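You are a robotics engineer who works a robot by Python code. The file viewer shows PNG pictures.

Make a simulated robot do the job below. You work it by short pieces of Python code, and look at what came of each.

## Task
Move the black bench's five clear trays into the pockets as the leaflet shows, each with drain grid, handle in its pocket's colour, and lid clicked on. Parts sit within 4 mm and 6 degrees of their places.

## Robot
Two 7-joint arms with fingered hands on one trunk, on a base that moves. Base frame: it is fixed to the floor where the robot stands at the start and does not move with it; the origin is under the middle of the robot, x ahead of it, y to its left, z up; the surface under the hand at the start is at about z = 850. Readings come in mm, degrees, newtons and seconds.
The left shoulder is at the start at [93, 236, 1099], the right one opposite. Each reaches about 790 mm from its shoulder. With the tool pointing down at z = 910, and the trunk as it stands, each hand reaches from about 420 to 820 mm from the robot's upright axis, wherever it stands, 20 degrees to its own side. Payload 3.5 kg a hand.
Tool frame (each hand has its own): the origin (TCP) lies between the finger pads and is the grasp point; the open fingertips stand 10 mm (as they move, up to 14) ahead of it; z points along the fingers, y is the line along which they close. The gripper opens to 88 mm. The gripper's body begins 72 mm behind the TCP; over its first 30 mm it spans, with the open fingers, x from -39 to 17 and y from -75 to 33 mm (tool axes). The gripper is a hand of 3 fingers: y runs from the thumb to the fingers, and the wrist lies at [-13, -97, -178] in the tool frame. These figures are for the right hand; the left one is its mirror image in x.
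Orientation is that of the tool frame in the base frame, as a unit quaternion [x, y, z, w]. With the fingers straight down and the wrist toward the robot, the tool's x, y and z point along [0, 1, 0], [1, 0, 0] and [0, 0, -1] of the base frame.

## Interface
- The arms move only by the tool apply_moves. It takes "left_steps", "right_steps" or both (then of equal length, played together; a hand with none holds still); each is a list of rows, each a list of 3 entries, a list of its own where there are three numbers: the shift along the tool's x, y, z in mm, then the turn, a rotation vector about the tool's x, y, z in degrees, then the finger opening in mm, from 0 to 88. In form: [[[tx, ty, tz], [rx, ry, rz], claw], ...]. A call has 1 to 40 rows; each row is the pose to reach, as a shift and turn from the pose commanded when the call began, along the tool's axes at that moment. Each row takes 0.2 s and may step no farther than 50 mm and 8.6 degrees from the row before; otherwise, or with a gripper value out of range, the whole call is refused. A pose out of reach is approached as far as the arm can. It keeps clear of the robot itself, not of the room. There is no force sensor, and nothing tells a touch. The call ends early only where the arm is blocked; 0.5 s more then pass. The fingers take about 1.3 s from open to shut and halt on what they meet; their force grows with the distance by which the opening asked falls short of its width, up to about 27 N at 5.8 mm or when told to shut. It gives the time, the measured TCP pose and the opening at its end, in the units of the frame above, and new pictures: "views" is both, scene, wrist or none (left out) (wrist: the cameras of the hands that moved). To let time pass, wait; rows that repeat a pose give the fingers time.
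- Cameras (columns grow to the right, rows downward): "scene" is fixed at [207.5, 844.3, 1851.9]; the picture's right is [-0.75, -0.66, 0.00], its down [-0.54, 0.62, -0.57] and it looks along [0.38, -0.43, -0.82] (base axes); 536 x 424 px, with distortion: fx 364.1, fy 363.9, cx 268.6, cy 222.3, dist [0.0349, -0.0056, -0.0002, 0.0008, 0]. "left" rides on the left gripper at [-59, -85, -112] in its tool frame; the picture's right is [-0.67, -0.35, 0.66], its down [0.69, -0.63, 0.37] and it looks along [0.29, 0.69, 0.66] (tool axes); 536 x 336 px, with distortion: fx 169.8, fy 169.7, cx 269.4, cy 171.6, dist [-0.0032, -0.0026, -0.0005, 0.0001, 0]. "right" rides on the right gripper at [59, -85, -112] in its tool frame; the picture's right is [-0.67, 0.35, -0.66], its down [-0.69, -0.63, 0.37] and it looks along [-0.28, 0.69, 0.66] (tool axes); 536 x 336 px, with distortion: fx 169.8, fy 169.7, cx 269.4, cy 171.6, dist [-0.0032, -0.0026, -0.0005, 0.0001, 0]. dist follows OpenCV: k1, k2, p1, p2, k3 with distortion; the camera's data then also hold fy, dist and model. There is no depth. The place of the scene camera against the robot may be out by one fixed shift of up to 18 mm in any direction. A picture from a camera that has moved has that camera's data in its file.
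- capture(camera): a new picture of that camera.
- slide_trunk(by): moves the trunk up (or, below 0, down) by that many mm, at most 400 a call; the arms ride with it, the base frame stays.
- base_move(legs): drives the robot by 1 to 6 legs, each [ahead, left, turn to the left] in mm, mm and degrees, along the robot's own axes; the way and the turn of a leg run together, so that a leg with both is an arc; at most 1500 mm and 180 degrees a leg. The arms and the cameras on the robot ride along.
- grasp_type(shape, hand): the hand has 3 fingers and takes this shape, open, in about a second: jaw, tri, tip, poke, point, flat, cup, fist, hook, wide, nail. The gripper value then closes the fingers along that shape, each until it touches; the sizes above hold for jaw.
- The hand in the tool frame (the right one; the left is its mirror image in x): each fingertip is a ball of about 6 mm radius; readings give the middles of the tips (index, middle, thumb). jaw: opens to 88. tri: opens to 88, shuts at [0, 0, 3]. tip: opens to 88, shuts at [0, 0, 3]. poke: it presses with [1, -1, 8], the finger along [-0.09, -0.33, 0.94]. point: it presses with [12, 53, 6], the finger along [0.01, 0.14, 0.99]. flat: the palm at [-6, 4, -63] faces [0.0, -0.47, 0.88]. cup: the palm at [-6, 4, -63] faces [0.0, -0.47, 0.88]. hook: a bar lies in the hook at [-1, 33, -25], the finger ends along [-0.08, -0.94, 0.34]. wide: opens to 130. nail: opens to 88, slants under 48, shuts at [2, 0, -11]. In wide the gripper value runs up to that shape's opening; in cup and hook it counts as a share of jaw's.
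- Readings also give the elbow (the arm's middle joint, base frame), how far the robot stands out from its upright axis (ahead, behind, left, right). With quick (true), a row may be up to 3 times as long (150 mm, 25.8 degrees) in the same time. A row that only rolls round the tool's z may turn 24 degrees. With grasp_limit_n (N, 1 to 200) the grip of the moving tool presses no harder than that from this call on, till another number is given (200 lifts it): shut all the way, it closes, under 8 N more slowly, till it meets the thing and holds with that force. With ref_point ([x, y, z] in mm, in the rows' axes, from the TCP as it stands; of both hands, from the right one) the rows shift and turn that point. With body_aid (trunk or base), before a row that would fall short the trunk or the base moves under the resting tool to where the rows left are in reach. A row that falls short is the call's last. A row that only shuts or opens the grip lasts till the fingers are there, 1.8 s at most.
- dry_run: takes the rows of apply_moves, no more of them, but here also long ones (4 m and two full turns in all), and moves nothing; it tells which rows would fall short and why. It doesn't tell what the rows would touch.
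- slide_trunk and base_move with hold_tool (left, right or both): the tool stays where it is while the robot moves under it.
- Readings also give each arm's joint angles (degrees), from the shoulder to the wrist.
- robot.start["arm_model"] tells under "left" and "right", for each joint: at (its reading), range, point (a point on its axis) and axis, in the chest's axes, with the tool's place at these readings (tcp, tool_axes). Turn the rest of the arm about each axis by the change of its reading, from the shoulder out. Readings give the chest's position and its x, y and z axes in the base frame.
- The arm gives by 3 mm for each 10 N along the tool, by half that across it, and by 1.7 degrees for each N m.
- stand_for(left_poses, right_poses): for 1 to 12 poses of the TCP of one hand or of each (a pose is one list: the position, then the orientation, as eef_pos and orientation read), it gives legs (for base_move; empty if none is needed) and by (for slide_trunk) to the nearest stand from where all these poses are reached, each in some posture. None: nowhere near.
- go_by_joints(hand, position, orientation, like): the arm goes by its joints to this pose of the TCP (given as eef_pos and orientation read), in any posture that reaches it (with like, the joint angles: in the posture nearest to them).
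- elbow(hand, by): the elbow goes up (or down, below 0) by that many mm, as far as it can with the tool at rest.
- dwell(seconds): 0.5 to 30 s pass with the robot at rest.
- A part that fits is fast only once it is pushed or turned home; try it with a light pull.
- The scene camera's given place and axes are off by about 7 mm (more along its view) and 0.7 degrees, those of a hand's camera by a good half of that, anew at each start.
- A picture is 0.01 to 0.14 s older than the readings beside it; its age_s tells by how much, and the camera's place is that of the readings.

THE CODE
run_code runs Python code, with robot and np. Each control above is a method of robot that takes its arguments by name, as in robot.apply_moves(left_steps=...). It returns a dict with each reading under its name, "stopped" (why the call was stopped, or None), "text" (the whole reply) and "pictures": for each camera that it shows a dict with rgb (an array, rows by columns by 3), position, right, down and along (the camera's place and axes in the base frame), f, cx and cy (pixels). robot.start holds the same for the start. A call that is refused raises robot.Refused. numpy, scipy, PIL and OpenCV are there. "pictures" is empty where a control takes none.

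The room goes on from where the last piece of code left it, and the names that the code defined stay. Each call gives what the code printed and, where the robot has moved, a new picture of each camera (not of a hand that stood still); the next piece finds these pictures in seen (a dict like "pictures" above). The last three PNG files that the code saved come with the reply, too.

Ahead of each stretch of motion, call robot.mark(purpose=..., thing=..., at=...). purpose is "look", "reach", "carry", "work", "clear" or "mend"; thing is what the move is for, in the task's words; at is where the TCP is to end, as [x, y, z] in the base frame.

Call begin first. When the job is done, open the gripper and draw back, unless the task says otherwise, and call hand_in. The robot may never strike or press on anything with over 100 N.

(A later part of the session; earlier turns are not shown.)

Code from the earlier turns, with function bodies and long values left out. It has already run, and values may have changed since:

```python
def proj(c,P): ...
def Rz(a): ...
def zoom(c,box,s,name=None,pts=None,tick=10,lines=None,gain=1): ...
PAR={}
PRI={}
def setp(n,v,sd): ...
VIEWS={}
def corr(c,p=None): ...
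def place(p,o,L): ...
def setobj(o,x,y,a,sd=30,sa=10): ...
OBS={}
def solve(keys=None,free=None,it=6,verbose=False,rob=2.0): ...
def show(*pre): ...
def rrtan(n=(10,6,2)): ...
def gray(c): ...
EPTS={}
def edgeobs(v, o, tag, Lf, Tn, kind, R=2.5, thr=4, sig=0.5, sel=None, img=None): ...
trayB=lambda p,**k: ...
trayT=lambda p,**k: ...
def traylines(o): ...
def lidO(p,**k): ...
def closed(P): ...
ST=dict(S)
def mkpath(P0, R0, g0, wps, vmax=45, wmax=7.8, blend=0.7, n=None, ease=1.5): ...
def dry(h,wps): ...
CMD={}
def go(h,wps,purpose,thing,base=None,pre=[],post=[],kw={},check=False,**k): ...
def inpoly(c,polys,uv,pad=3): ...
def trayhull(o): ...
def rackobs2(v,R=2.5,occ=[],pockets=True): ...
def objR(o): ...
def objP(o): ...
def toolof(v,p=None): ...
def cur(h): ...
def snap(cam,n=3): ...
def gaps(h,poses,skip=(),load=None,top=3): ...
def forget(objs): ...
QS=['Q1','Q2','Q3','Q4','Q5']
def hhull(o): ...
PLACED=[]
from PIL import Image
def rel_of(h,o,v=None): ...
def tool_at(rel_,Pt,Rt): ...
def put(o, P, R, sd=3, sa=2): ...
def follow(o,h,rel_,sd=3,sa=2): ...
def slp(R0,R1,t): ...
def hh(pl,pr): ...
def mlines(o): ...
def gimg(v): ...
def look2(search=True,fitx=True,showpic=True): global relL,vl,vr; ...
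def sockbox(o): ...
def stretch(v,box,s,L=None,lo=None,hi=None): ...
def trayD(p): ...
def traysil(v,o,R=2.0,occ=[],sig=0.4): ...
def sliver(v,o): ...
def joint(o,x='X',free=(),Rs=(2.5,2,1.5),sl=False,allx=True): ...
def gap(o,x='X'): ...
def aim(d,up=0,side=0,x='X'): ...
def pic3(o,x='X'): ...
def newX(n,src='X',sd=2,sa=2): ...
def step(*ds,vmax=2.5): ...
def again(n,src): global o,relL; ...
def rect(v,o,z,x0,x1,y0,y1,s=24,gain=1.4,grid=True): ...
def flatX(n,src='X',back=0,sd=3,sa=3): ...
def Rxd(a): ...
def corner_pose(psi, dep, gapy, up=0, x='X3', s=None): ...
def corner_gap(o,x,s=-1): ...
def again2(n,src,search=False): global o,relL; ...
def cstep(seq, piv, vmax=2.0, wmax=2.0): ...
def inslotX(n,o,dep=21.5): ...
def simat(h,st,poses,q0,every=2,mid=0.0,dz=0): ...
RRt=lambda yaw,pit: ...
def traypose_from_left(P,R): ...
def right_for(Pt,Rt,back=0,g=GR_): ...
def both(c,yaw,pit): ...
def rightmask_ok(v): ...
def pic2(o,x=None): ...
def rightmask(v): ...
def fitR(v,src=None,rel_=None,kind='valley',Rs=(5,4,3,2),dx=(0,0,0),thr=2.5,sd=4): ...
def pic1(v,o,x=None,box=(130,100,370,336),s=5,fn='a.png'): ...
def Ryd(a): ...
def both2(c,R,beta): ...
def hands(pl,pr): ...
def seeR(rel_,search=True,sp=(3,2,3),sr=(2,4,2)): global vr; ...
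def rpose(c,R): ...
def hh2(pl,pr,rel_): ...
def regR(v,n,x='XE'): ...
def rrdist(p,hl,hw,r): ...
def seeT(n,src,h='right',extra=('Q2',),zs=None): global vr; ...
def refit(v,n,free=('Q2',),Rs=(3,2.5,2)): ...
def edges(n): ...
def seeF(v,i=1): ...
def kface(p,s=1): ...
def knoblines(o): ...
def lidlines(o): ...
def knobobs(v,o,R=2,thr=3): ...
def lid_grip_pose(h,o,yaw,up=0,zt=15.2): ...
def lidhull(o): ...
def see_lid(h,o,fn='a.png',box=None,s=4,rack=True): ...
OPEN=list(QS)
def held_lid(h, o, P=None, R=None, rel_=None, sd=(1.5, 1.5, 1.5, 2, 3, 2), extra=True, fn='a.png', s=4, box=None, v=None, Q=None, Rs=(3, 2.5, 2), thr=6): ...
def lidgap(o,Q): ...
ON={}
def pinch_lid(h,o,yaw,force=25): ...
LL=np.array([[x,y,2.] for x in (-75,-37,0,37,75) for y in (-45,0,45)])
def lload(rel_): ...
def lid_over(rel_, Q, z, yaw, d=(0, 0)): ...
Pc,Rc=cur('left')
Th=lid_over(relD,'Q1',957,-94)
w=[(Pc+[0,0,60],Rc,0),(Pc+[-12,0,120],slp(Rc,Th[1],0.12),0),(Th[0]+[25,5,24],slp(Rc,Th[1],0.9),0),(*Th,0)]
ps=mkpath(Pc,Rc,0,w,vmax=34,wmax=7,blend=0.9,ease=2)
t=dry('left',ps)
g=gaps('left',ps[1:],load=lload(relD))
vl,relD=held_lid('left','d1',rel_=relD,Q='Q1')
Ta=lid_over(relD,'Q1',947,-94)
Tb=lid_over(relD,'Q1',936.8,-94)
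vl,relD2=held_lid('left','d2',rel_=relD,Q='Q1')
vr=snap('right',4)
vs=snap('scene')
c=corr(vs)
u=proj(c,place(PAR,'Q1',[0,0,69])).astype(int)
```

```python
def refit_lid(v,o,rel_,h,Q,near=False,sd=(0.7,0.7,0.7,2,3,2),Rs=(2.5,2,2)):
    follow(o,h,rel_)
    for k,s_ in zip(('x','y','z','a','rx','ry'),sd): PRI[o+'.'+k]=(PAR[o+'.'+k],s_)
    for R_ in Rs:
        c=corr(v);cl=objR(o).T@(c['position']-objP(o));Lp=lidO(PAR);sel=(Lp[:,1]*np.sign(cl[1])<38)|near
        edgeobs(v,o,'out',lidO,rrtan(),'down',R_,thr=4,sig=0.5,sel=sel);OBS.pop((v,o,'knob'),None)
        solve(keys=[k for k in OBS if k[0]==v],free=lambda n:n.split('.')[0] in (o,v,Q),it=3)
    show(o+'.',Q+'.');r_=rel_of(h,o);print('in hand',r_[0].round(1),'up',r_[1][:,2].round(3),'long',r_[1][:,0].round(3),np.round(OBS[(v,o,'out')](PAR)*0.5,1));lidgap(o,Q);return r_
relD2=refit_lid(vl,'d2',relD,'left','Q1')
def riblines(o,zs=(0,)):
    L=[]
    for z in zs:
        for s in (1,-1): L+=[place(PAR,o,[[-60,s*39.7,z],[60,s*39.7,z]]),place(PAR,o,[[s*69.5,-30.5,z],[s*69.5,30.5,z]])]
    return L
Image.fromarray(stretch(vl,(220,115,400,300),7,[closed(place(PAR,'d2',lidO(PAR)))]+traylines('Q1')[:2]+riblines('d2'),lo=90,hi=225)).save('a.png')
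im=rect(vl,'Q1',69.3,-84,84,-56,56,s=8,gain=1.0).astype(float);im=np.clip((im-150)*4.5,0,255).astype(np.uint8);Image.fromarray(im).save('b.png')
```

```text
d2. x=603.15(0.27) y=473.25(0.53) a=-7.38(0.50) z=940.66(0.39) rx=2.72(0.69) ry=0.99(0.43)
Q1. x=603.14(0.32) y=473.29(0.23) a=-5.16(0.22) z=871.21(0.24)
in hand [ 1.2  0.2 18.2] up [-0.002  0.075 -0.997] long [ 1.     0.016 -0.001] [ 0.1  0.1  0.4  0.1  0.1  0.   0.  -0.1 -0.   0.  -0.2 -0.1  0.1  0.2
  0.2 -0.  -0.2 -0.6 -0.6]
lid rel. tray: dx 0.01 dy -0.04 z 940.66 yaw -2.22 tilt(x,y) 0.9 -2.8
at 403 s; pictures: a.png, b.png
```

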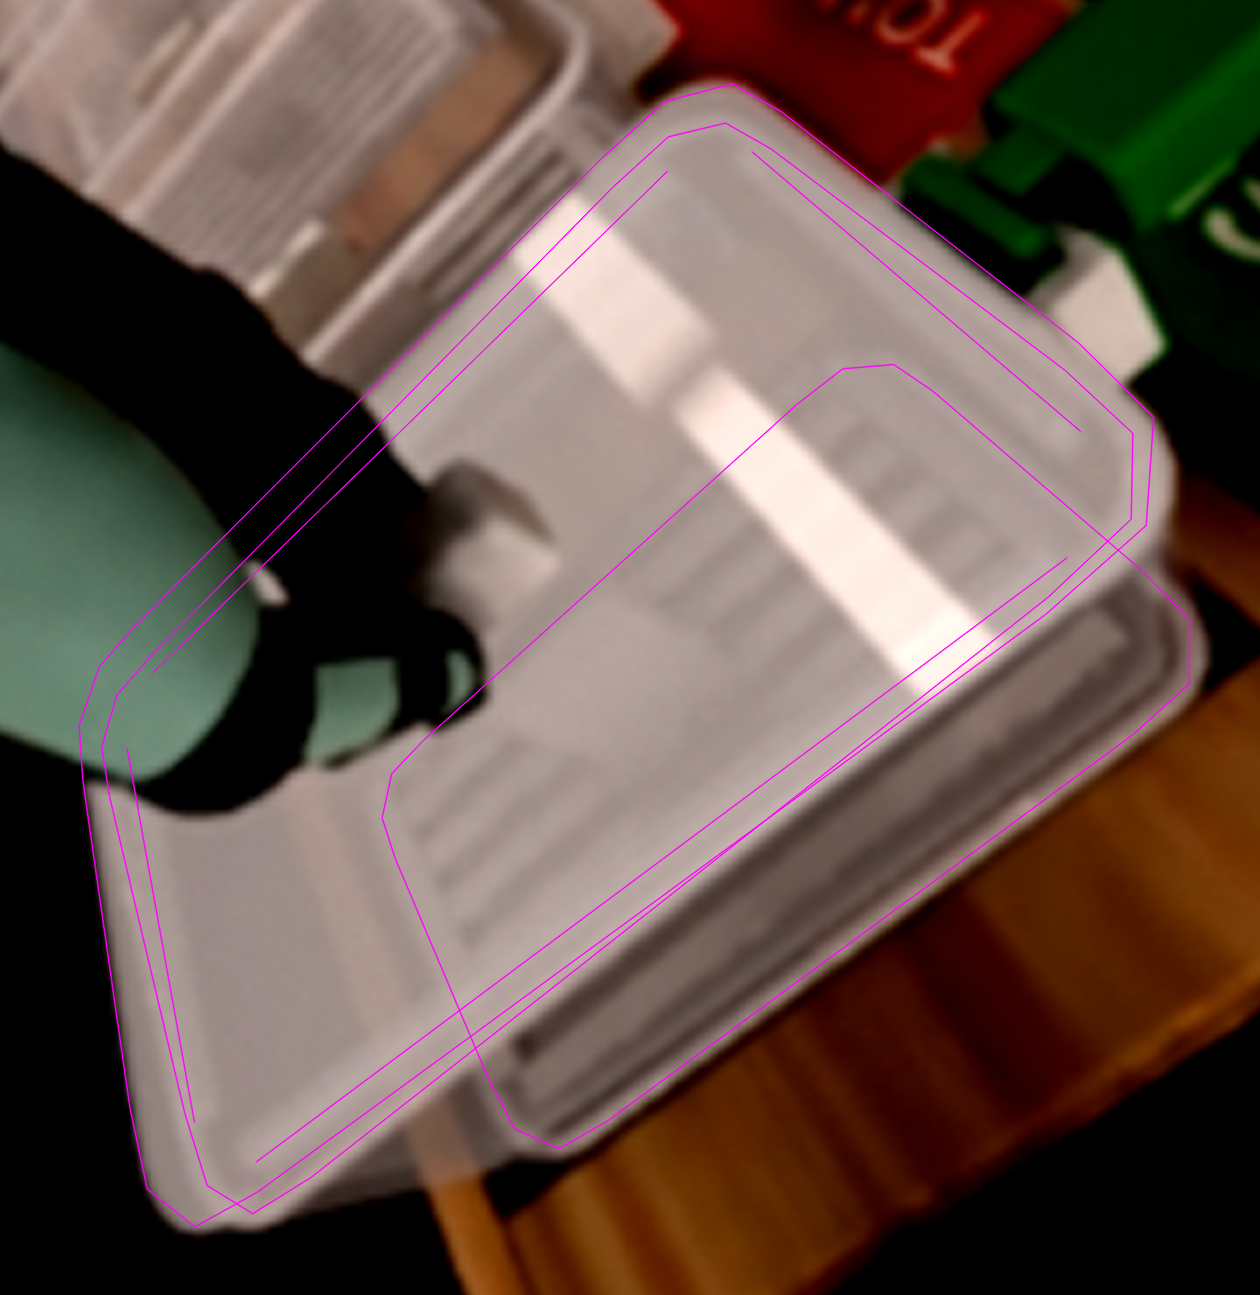

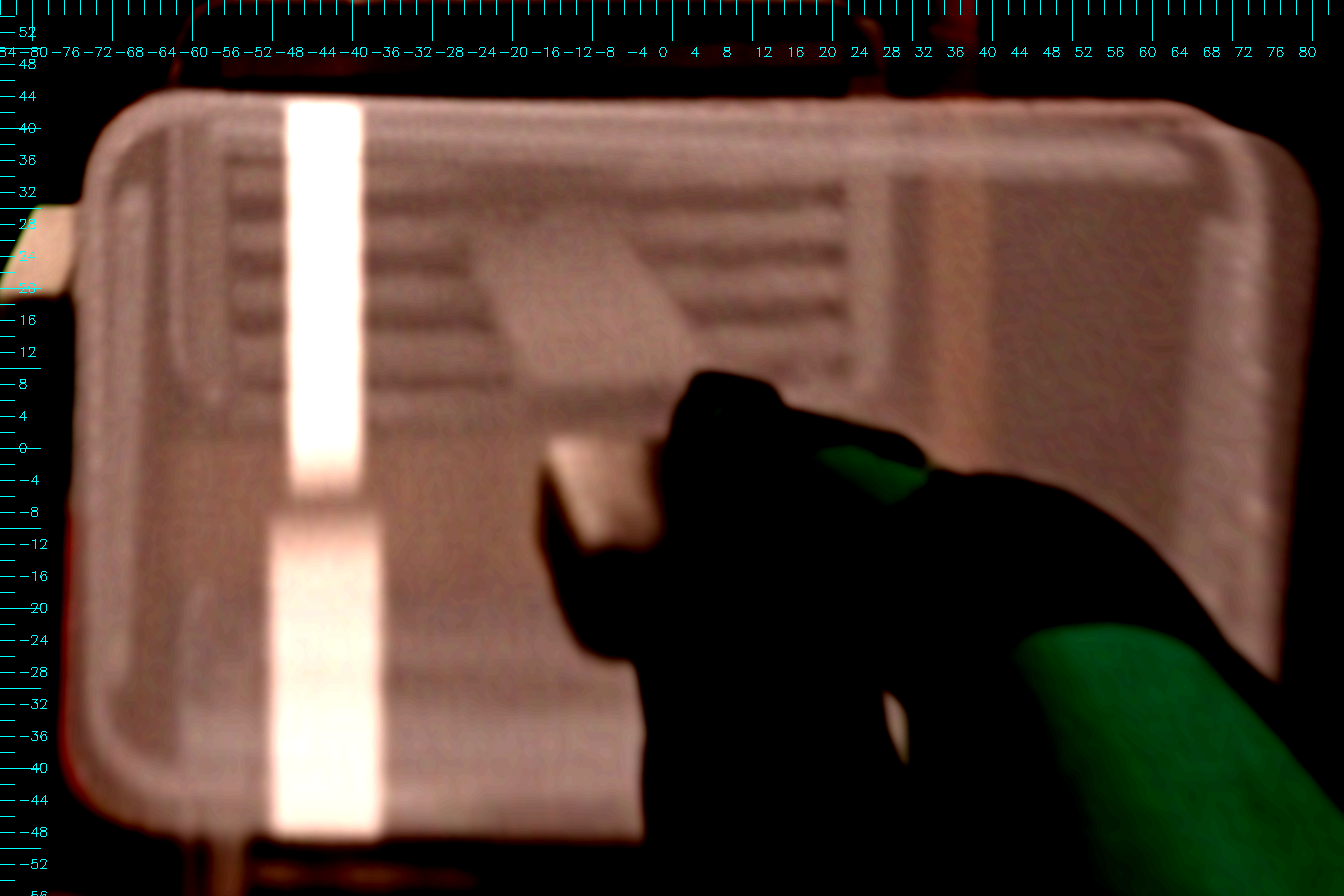

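```python
setp('D.rx_',67.5,1);setp('D.ry_',37.7,1);setp('D.rz_',2.5,1.5)
def ribP(p):
    X,Y,Z=p['D.rx_'],p['D.ry_'],p['D.rz_'];P=[]
    for s in (1,-1): P+=[[x,s*Y,Z] for x in np.linspace(-54,54,10)]+[[s*X,y,Z] for y in np.linspace(-25,25,6)]
    return np.array(P)
ribT=np.array(([[1,0,0]]*10+[[0,1,0]]*6)*2,float)
def ribobs(v,o,R=2,sel=None,thr=1.2):
    g=gray(VIEWS[v]);g=np.minimum(g,np.percentile(g,97))
    return edgeobs(v,o,'rib',ribP,ribT,'ridge',R,thr=thr,sig=0.5,sel=sel)
for R_ in (2,1.5):
    ribobs('l208','L3',R_);ribobs('l209','L3h',R_)
    solve(keys=[k for k in OBS if k[0] in ('l208','l209')],free=lambda n:n.split('.')[0] in ('L3','L3h','l208','l209') or n in('D.rx_','D.ry_','D.rz_'),it=3)
show('D.','L3h.');print(np.round(OBS[('l209','L3h','rib')](PAR)*0.5,1))
for R_ in (2,1.5):
    ribobs('l210','d1',R_);solve(keys=[k for k in OBS if k[0]=='l210'],free=lambda n:n.split('.')[0] in ('d1',),it=3)
show('d1.');print(np.round(OBS[('l210','d1','rib')](PAR)*0.5,1),np.round(OBS[('l210','d1','out')](PAR)*0.5,1));r_=rel_of('left','d1','l210');print(r_[0].round(1),r_[1][:,2].round(3),r_[1][:,0].round(3))
out=[]
for v,o_ in (('l209','L3h'),('l210','d1'),('l211','d2')):
    P,R=toolof(v);put('tmp',P+R@rel_of('left','L3h','l209')[0],R@rel_of('left','L3h','l209')[1])
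    im=rect(v,'tmp',5.0,-82,82,-52,52,s=6,gain=1.0).astype(float);out.append(np.clip((im-140)*4,0,255).astype(np.uint8))
Image.fromarray(np.vstack(out)).save('a.png')
```

```text
D. l=150.02(0.30) w=90.59(0.26) r=13.73(0.61) h=5.86(0.38) rx_=67.49(0.15) ry_=38.46(0.11) rz_=1.21(0.24)
L3h. x=770.63(0.62) y=507.18(0.62) a=85.84(0.22) z=853.84(0.49) rx=-0.00(0.38) ry=-0.18(0.35)
[ 0.2  0.3  0.2  0.3  0.3  0.4  0.2  0.4  0.3  0.4 -0.4 -0.4 -0.6 -0.5
 -0.3  0.4  0.1  0.1 -0.2  0.  -0.1 -0.1 -0.1 -0.2 -0.2]
d1. x=602.52(0.17) y=472.86(0.23) a=-3.01(0.20) z=957.56(0.31) rx=1.65(0.37) ry=-1.23(0.42)
[ 0.5  1.1  0.5  0.5  0.6  0.7  0.4  0.3  0.5  0.3 -0.3 -0.4 -0.6 -0.6
 -0.8 -0.  -0.4  0.3  1.4  1.4] [-0.  -0.2 -0.5 -0.1  0.5  0.5  0.3  0.1  0.1  0.1  0.4 -0.   0.2  0.1
  0.4  0.8  0.8  0.3  0.3  0.4  0.   0.6  0.5  0.3  0.2  0.  -0.1 -0.2
  0.4]
[ 1.2  0.2 18.3] [-0.029  0.034 -0.999] [ 0.999 -0.033 -0.03 ]
at 403 s; pictures: a.png
```

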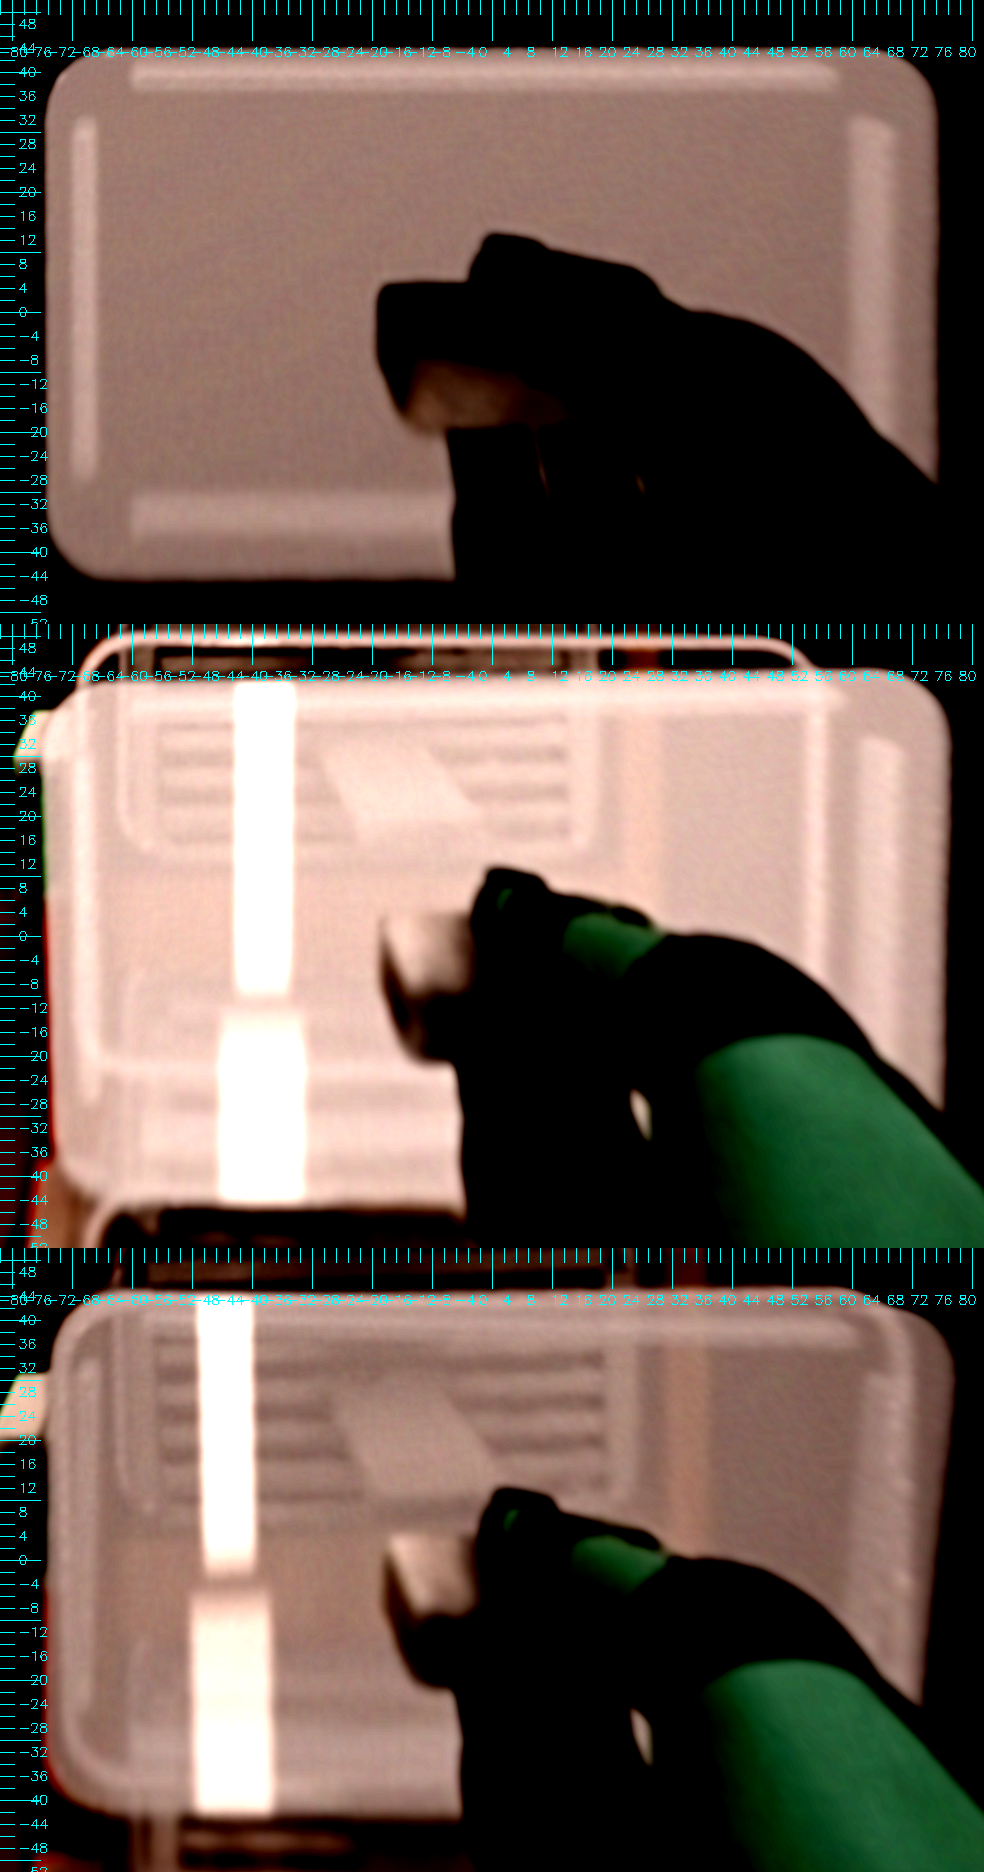

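```python
Pc,Rc=cur('left');rel00=rel_of('left','L3h','l209')
Ta=lid_over(rel00,'Q1',955,-94);Ra=slp(Rc,Ta[1],0.6)
Pcmd=CMD['left'][0]
go('left',[(np.r_[Ta[0][:2],Ta[0][2]],Ra,0)],'mend','lid',base=(Pcmd,Rc),vmax=9,wmax=2,ease=1)
def rimthru(v,Q,o,R=2):
    # rim of Q, also where it shows through the lid, away from the lid's own ribs and edges
    c=corr(v);P=place(PAR,Q,trayT(PAR));d=P-c['position'];Rl_=objR(o);cl=Rl_.T@(c['position']-objP(o));dl=d@Rl_
    hit=lambda z:cl+dl*((z-cl[2])/dl[:,2])[:,None]
    e=rrdist(hit(6),PAR['D.l']/2,PAR['D.w']/2,PAR['D.r']);h0=hit(0);h1=hit(5);ok=np.abs(e)>2.5
    for h_ in (h0,h1): ok&=~((np.abs(np.abs(h_[:,1])-38.4)<4)&(np.abs(h_[:,0])<63)|(np.abs(np.abs(h_[:,0])-67.5)<4)&(np.abs(h_[:,1])<34))
    g=gray(VIEWS[v]);g=np.minimum(g,np.percentile(g,97))
    return edgeobs(v,Q,'top',trayT,rrtan(),'ridge',R,thr=0.8,sig=0.5,sel=ok,img=g)
def held2(h,o,rel_,Q,v=None,sd=(1,1,1,2,3,2),Rs=(3,2.5,2,1.5),near=True):
    v=v or snap(h,8);follow(o,h,rel_)
    for k,s_ in zip(('x','y','z','a','rx','ry'),sd): PRI[o+'.'+k]=(PAR[o+'.'+k],s_)
    forget([Q]);PRI[Q+'.z']=(871.15,0.2);[PRI.update({Q+'.'+k:(PAR[Q+'.'+k],s_)}) for k,s_ in (('x',1.5),('y',1.5),('a',1))]
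    for R_ in Rs:
        c=corr(v);lh=[lidhull(o)]+[lidhull(q) for q in ON.values()];occ=[trayhull(t) for t in QS]+sum([hhull(h_) for h_ in PLACED],[])+lh
        rackobs2(v,2.5,occ,pockets=False)
        for q in OPEN:
            if q!=Q and abs(int(q[1])-int(Q[1]))<=2: edgeobs(v,q,'top',trayT,rrtan(),'ridge',2.5,sel=~inpoly(c,lh,proj(c,place(PAR,q,trayT(PAR))),2))
        rimthru(v,Q,o,R_);edgeobs(v,Q,'bot',trayB,rrtan(),'ridge',2.5,sel=~inpoly(c,lh,proj(c,place(PAR,Q,trayB(PAR))),2))
        cl=objR(o).T@(c['position']-objP(o));sel=(lidO(PAR)[:,1]*np.sign(cl[1])<38)|near
        edgeobs(v,o,'out',lidO,rrtan(),'down',R_,thr=5,sig=0.5,sel=sel);ribobs(v,o,min(R_,2))
        solve(keys=[k for k in OBS if k[0]==v],free=lambda n:n.split('.')[0] in (o,v,Q),it=3,rob=1.0)
    show(o+'.',v+'.',Q+'.');print({k[1]+k[2]:(len(OBS[k](PAR)),round(float(np.median(np.abs(OBS[k](PAR)))),2)) for k in OBS if k[0]==v and len(k)==3})
    r_=rel_of(h,o);print('in hand',r_[0].round(1),'up',r_[1][:,2].round(3),'long',r_[1][:,0].round(3));lidgap(o,Q)
    box=(220,110,410,305) if h=='left' else (126,110,316,305);c=corr(v)
    zoom(c,box,6,'a.png',lines=[closed(place(PAR,o,lidO(PAR)))]+traylines(Q)[:2],pts=np.vstack([EPTS[k] for k in OBS if k[0]==v and k[1] in (o,Q)]),tick=0)
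    return v,r_
vl,relD=held2('left','d3',rel00,'Q1')
```

```text
left pos [601.9 473.4 972.8] yaw -95.7 z-axis [-0.015 -0.015 -1.   ] gap 8.5 q [67, 61, -30, 96, 139, -103, -9] stopped None t 403.6
d3. x=603.24(0.25) y=473.55(0.36) a=-7.49(0.23) z=955.28(0.43) rx=0.74(0.49) ry=0.06(0.46)
l214. t0=-0.04(0.41) r0=0.00(0.08) t1=-0.12(0.37) r1=0.11(0.09) t2=0.52(0.26) r2=0.01(0.09)
Q1. x=603.38(0.35) y=473.59(0.26) a=-5.30(0.19) z=871.20(0.19)
{'rackL1': (6, 0.11), 'rackL2': (2, 0.31), 'Q2top': (15, 0.42), 'Q3top': (22, 0.33), 'Q1top': (17, 0.21), 'Q1bot': (15, 0.15), 'd3out': (28, 0.39), 'd3rib': (22, 1.09)}
in hand [ 1.9 -0.5 17.9] up [-0.012  0.032 -0.999] long [ 0.999  0.03  -0.011]
lid rel. tray: dx -0.14 dy -0.06 z 955.28 yaw -2.19 tilt(x,y) 0.0 -0.7
at 404 s; pictures: scene, left, a.png
```

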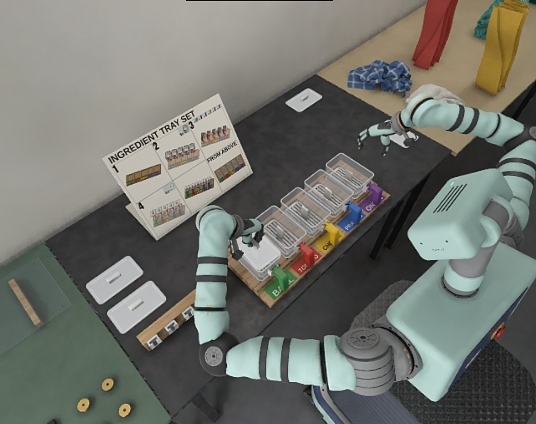

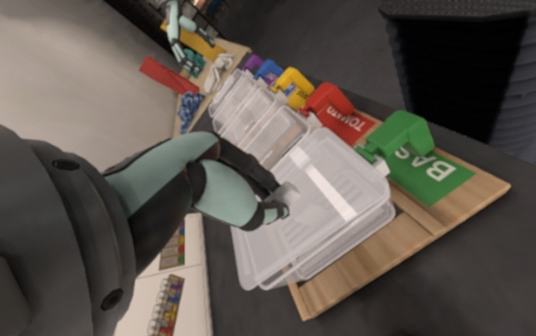

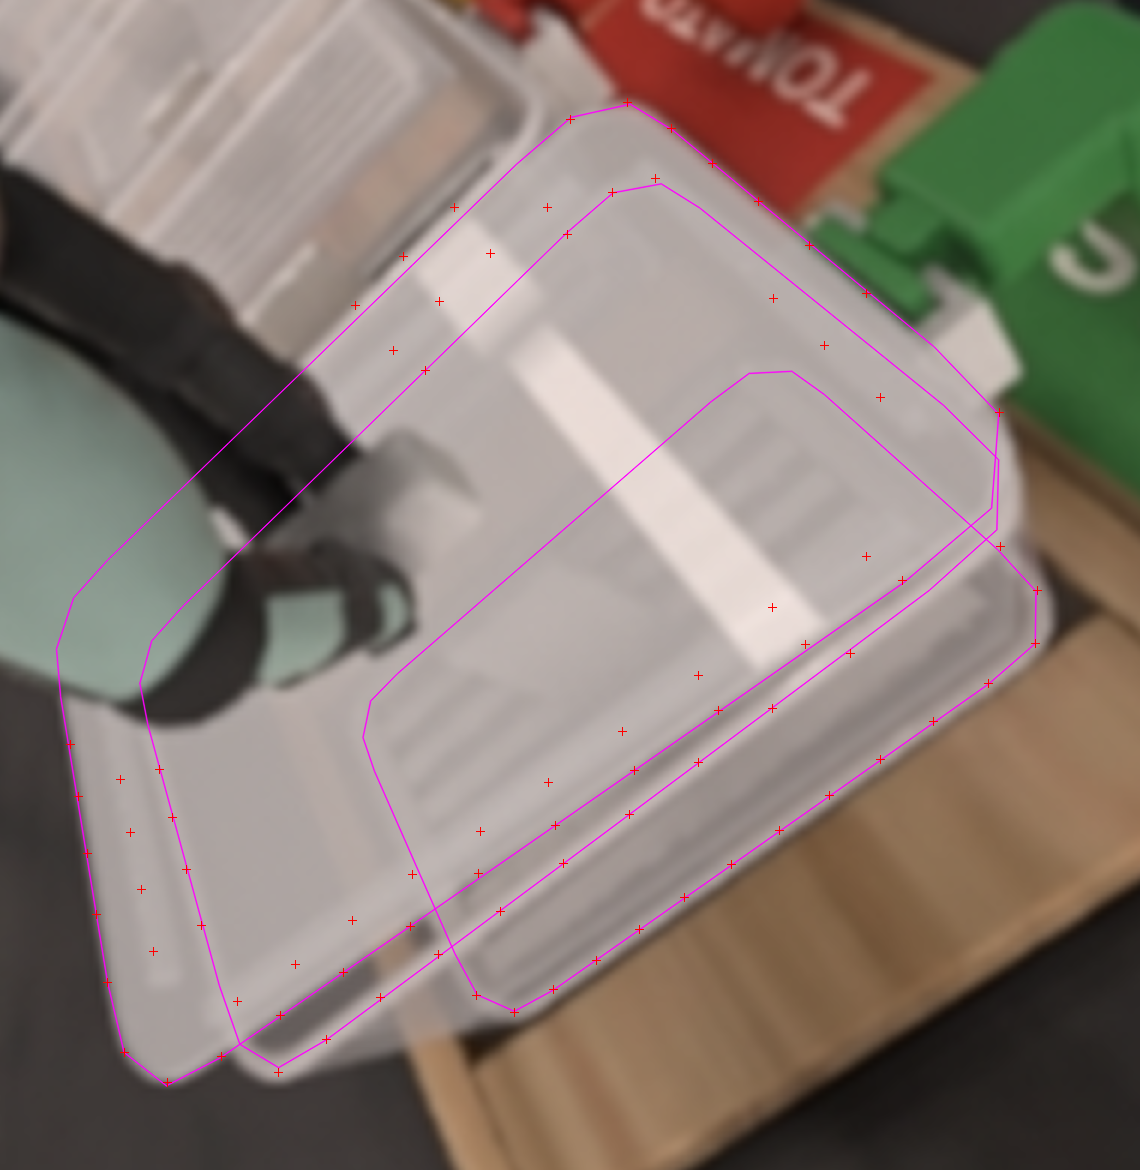

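```python
Ta=lid_over(relD,'Q1',945,-94)
go('left',[(*Ta,0)],'carry','lid',vmax=5,wmax=1.2,ease=1)
vl,relD=held2('left','d4',relD,'Q1',near=False)
def rectlid(v,Q,z=71.5,fn='b.png',lo=150,g=4.5):
    im=rect(v,Q,z,-84,84,-56,56,s=8,gain=1.0).astype(float);im=np.clip((im-lo)*g,0,255).astype(np.uint8);Image.fromarray(im).save(fn)
rectlid(vl,'Q1',76.3)
```

```text
left pos [601.6 473.9 963.1] yaw -93.7 z-axis [-0.015 -0.024 -1.   ] gap 8.5 q [65, 61, -30, 97, 136, -100, -9] stopped None t 404.8
d4. x=604.35(0.24) y=473.68(0.34) a=-4.99(0.24) z=944.05(0.41) rx=0.20(0.49) ry=-0.09(0.43)
l215. t0=0.69(0.41) r0=-0.03(0.08) t1=-0.33(0.37) r1=-0.11(0.09) t2=-0.77(0.26) r2=-0.03(0.08)
Q1. x=603.42(0.34) y=473.31(0.25) a=-5.24(0.23) z=871.17(0.20)
{'rackL1': (6, 0.16), 'rackL2': (2, 0.02), 'rackL3': (1, 3.59), 'Q2top': (22, 0.54), 'Q3top': (25, 0.28), 'Q1bot': (15, 0.09), 'd4out': (19, 0.38), 'd4rib': (23, 0.26), 'rackL4': (1, 0.8)}
in hand [ 2.  -0.7 17.9] up [-0.017  0.027 -0.999] long [ 1.     0.024 -0.016]
lid rel. tray: dx 0.89 dy 0.45 z 944.05 yaw 0.25 tilt(x,y) -0.1 -0.2
at 405 s; pictures: scene, left, a.png, b.png
```

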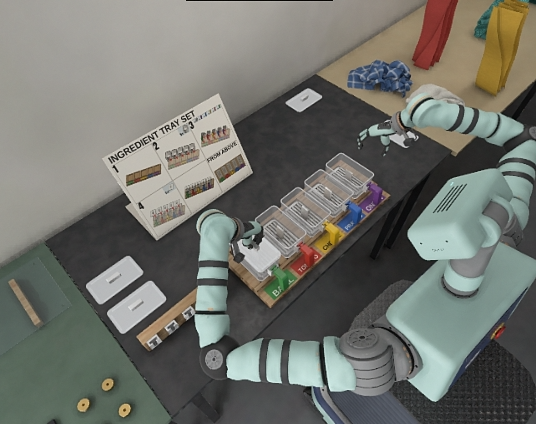

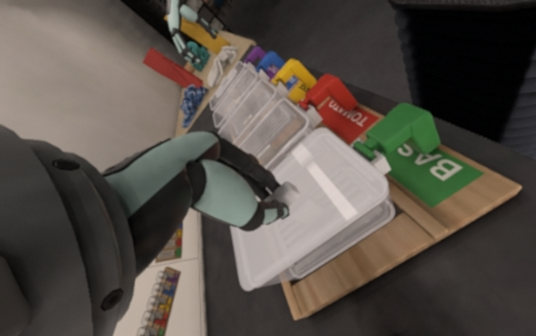

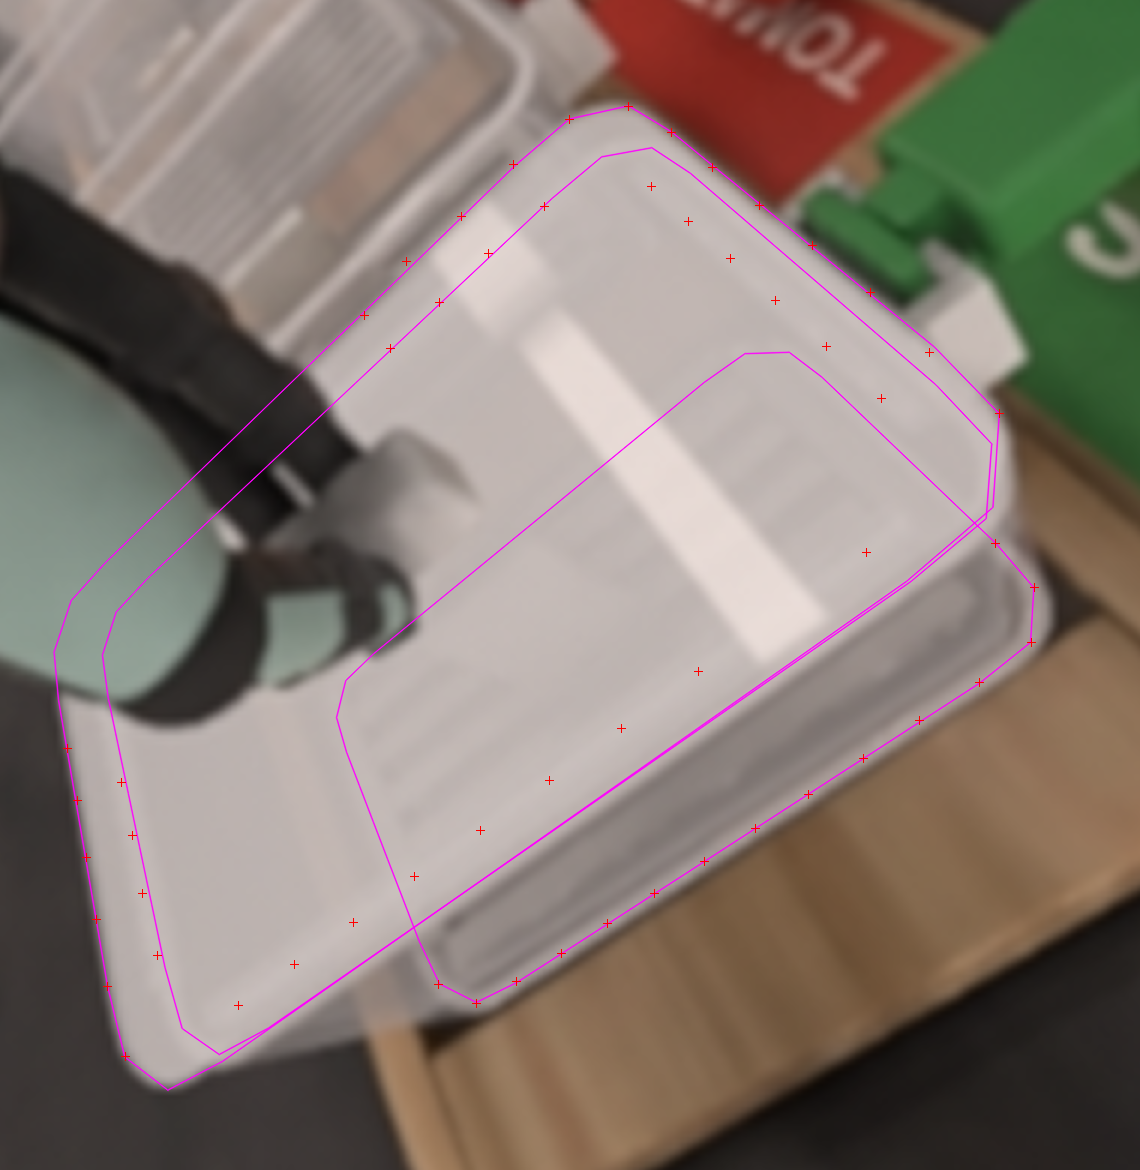

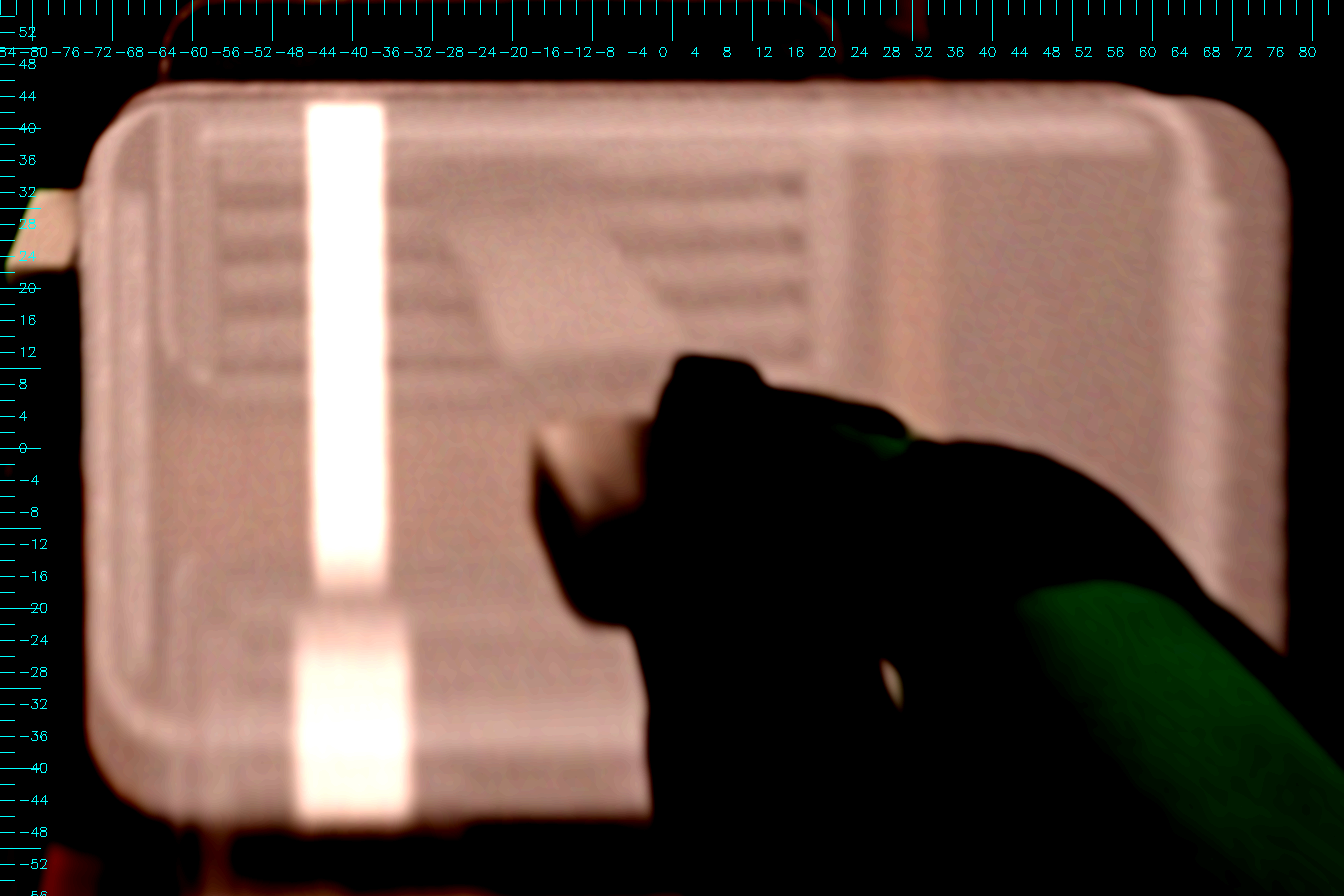

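```python
Ta=lid_over(relD,'Q1',942.5,-94,(0.1,-0.1));Tb=lid_over(relD,'Q1',936.8,-94,(0.1,-0.1))
go('left',[(*Ta,0),(*Tb,0)],'carry','lid',vmax=3,wmax=1.2,ease=1,blend=0.2)
vl,relD2=held2('left','d5',relD,'Q1',near=False);print(cur('left')[0].round(1),CMD['left'][0].round(1));rectlid(vl,'Q1',69.3)
```

```text
left pos [601.5 474.1 956.9] yaw -93.4 z-axis [-0.021 -0.027 -0.999] gap 8.5 q [64, 61, -30, 97, 136, -100, -10] stopped None t 405.9
d5. x=603.07(0.24) y=473.29(0.35) a=-4.42(0.25) z=938.27(0.43) rx=0.08(0.52) ry=-0.15(0.46)
l216. t0=0.22(0.40) r0=-0.02(0.09) t1=-0.18(0.36) r1=-0.01(0.09) t2=-0.57(0.25) r2=-0.05(0.08)
Q1. x=602.72(0.35) y=474.04(0.25) a=-4.77(0.24) z=871.18(0.20)
{'rackL1': (6, 0.15), 'rackL2': (2, 0.21), 'rackL3': (1, 3.24), 'Q2top': (22, 0.42), 'Q3top': (24, 0.25), 'Q1top': (1, 1.01), 'Q1bot': (15, 0.36), 'd5out': (19, 0.32), 'd5rib': (15, 0.09)}
in hand [ 2.  -0.7 18. ] up [-0.023  0.03  -0.999] long [ 1.     0.015 -0.023]
lid rel. tray: dx 0.41 dy -0.72 z 938.27 yaw 0.35 tilt(x,y) -0.1 -0.1
[601.5 473.2 956.3] [601.8 473.1 954.8]
at 406 s; pictures: scene, left, a.png, b.png
```

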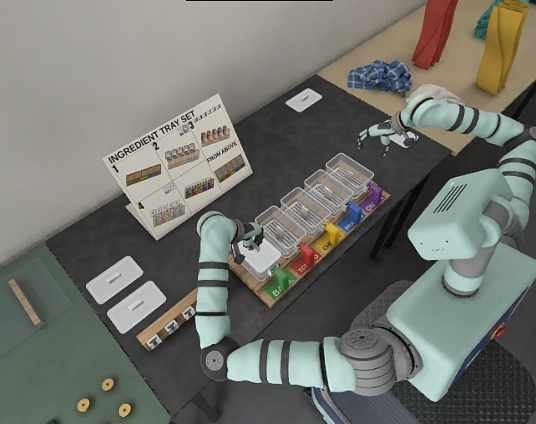

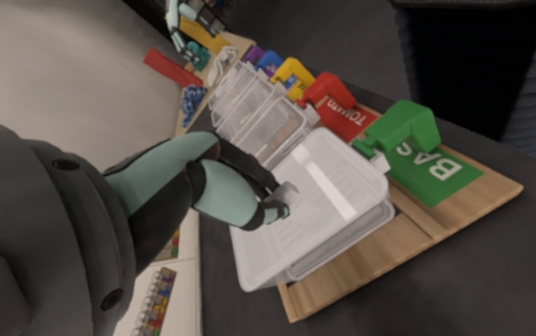

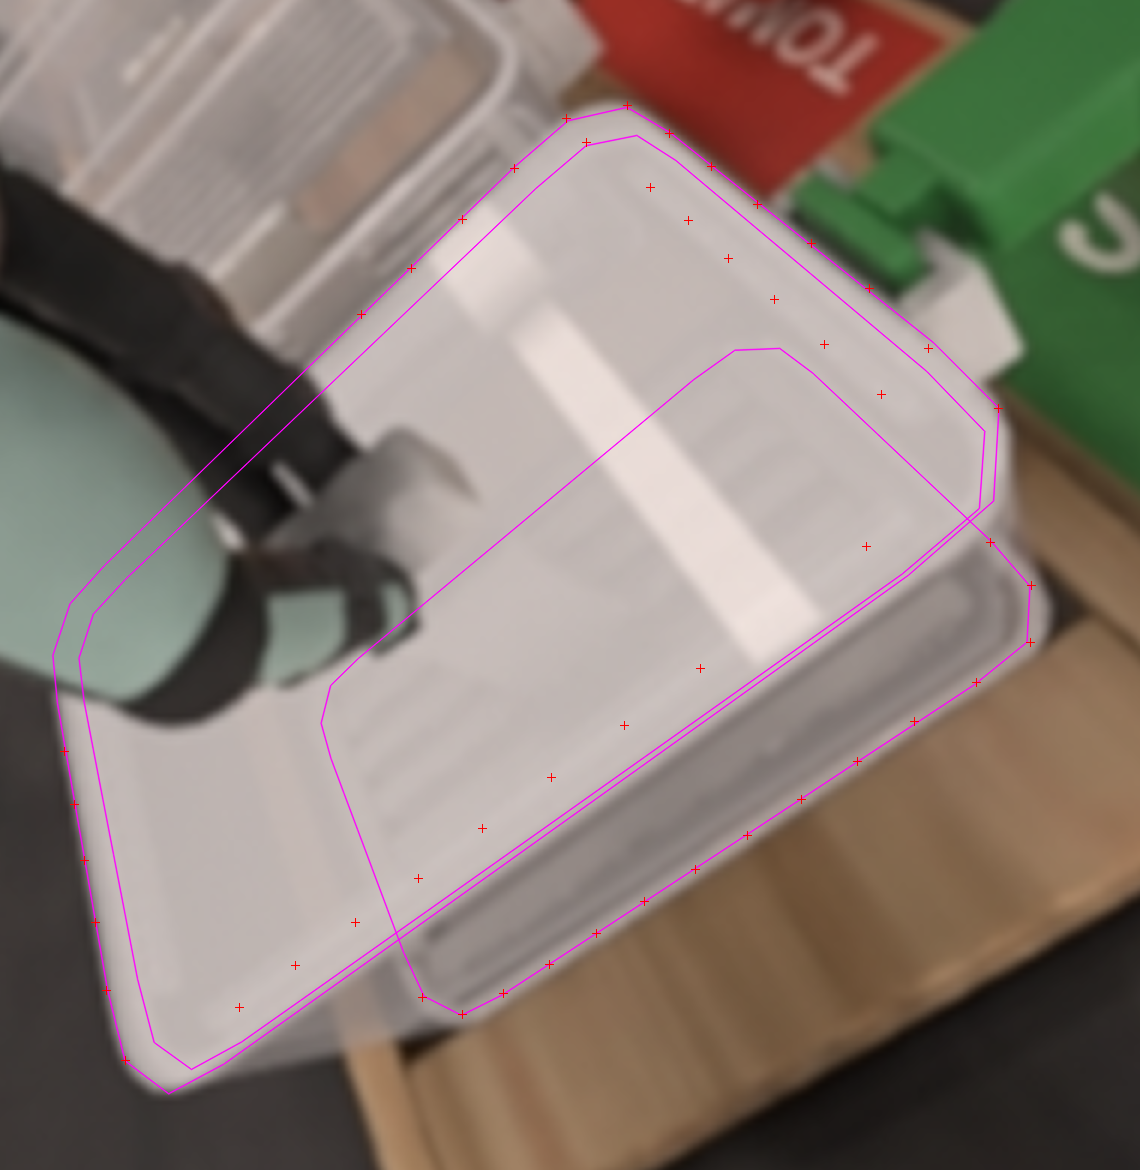

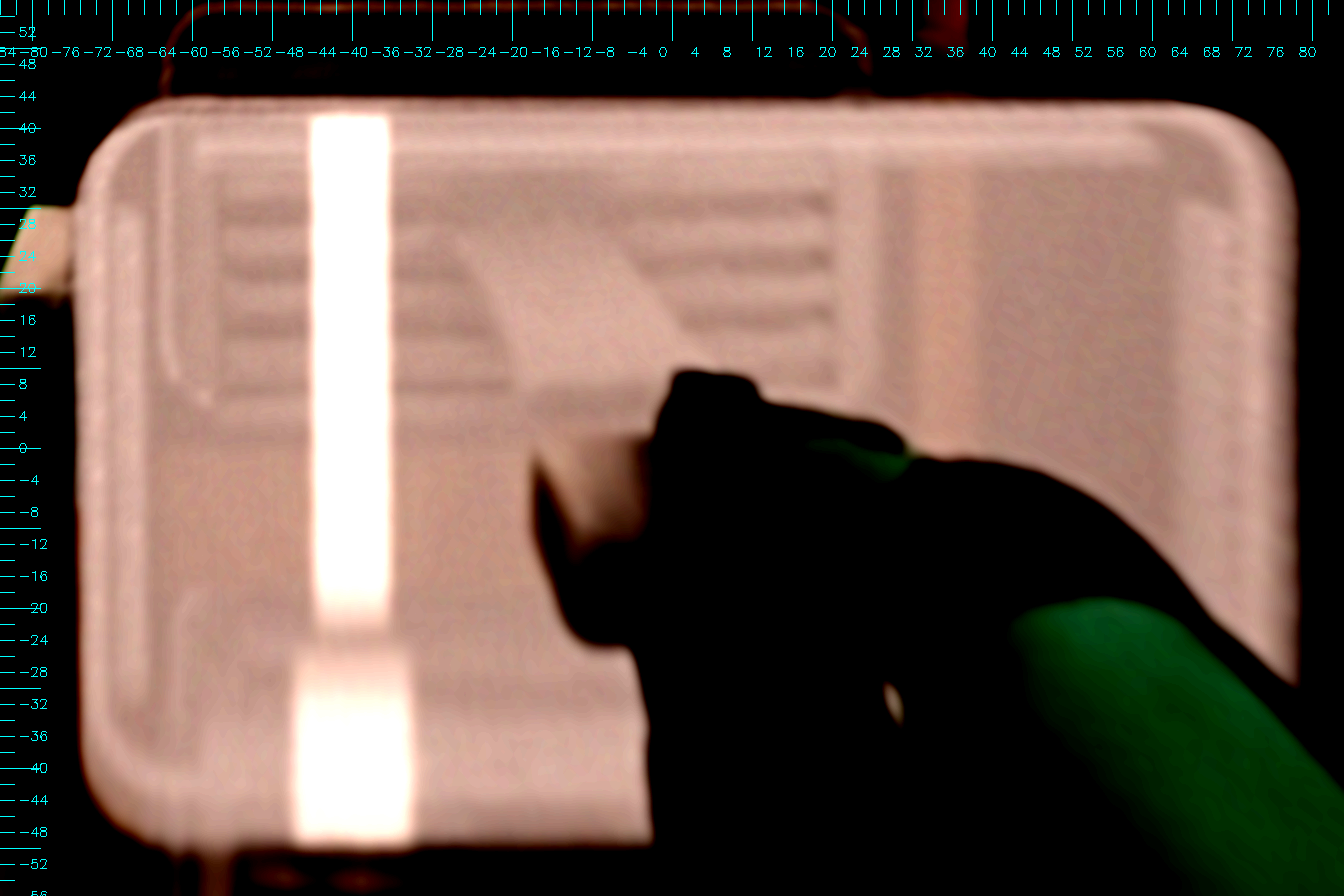

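```python
Pp,Rp=CMD['left']
go('left',[(Pp+[0,0,-9],Rp,0)],'work','lid',base=CMD['left'],vmax=3.5,ease=1)
vl,relD2=held2('left','d6',relD2,'Q1',near=False,sd=(1,1,2,2,3,2));print(cur('left')[0].round(1),CMD['left'][0].round(1),ST['left_fingertips']);rectlid(vl,'Q1',69.3)
```

```text
left pos [601.6 472.9 955. ] yaw -94.0 z-axis [-0.017 -0.031 -0.999] gap 8.4 q [64, 60, -30, 96, 135, -100, -10] stopped None t 406.8
d6. x=603.08(0.24) y=473.48(0.36) a=-4.31(0.26) z=937.30(0.45) rx=-0.09(0.51) ry=-0.51(0.47)
l217. t0=-0.48(0.40) r0=0.02(0.09) t1=0.05(0.37) r1=0.07(0.09) t2=-0.13(0.25) r2=-0.13(0.09)
Q1. x=602.60(0.34) y=474.19(0.26) a=-4.75(0.24) z=871.18(0.19)
{'rackL1': (6, 0.31), 'rackL2': (1, 0.39), 'rackL3': (1, 3.49), 'Q2top': (21, 0.48), 'Q3top': (21, 0.28), 'Q1top': (2, 0.83), 'Q1bot': (15, 0.15), 'd6out': (17, 0.2), 'd6rib': (17, 0.24)}
in hand [ 2.  -0.8 16.9] up [-0.024  0.031 -0.999] long [ 1.     0.007 -0.024]
lid rel. tray: dx 0.54 dy -0.66 z 937.30 yaw 0.44 tilt(x,y) -0.5 0.1
[601.3 473.4 954.3] [601.8 473.1 945.8] [[-4.8, 9.2, 2.6], [9.1, 10.0, 2.1], [1.5, -11.6, 1.8]]
at 407 s; pictures: scene, a.png, b.png
```

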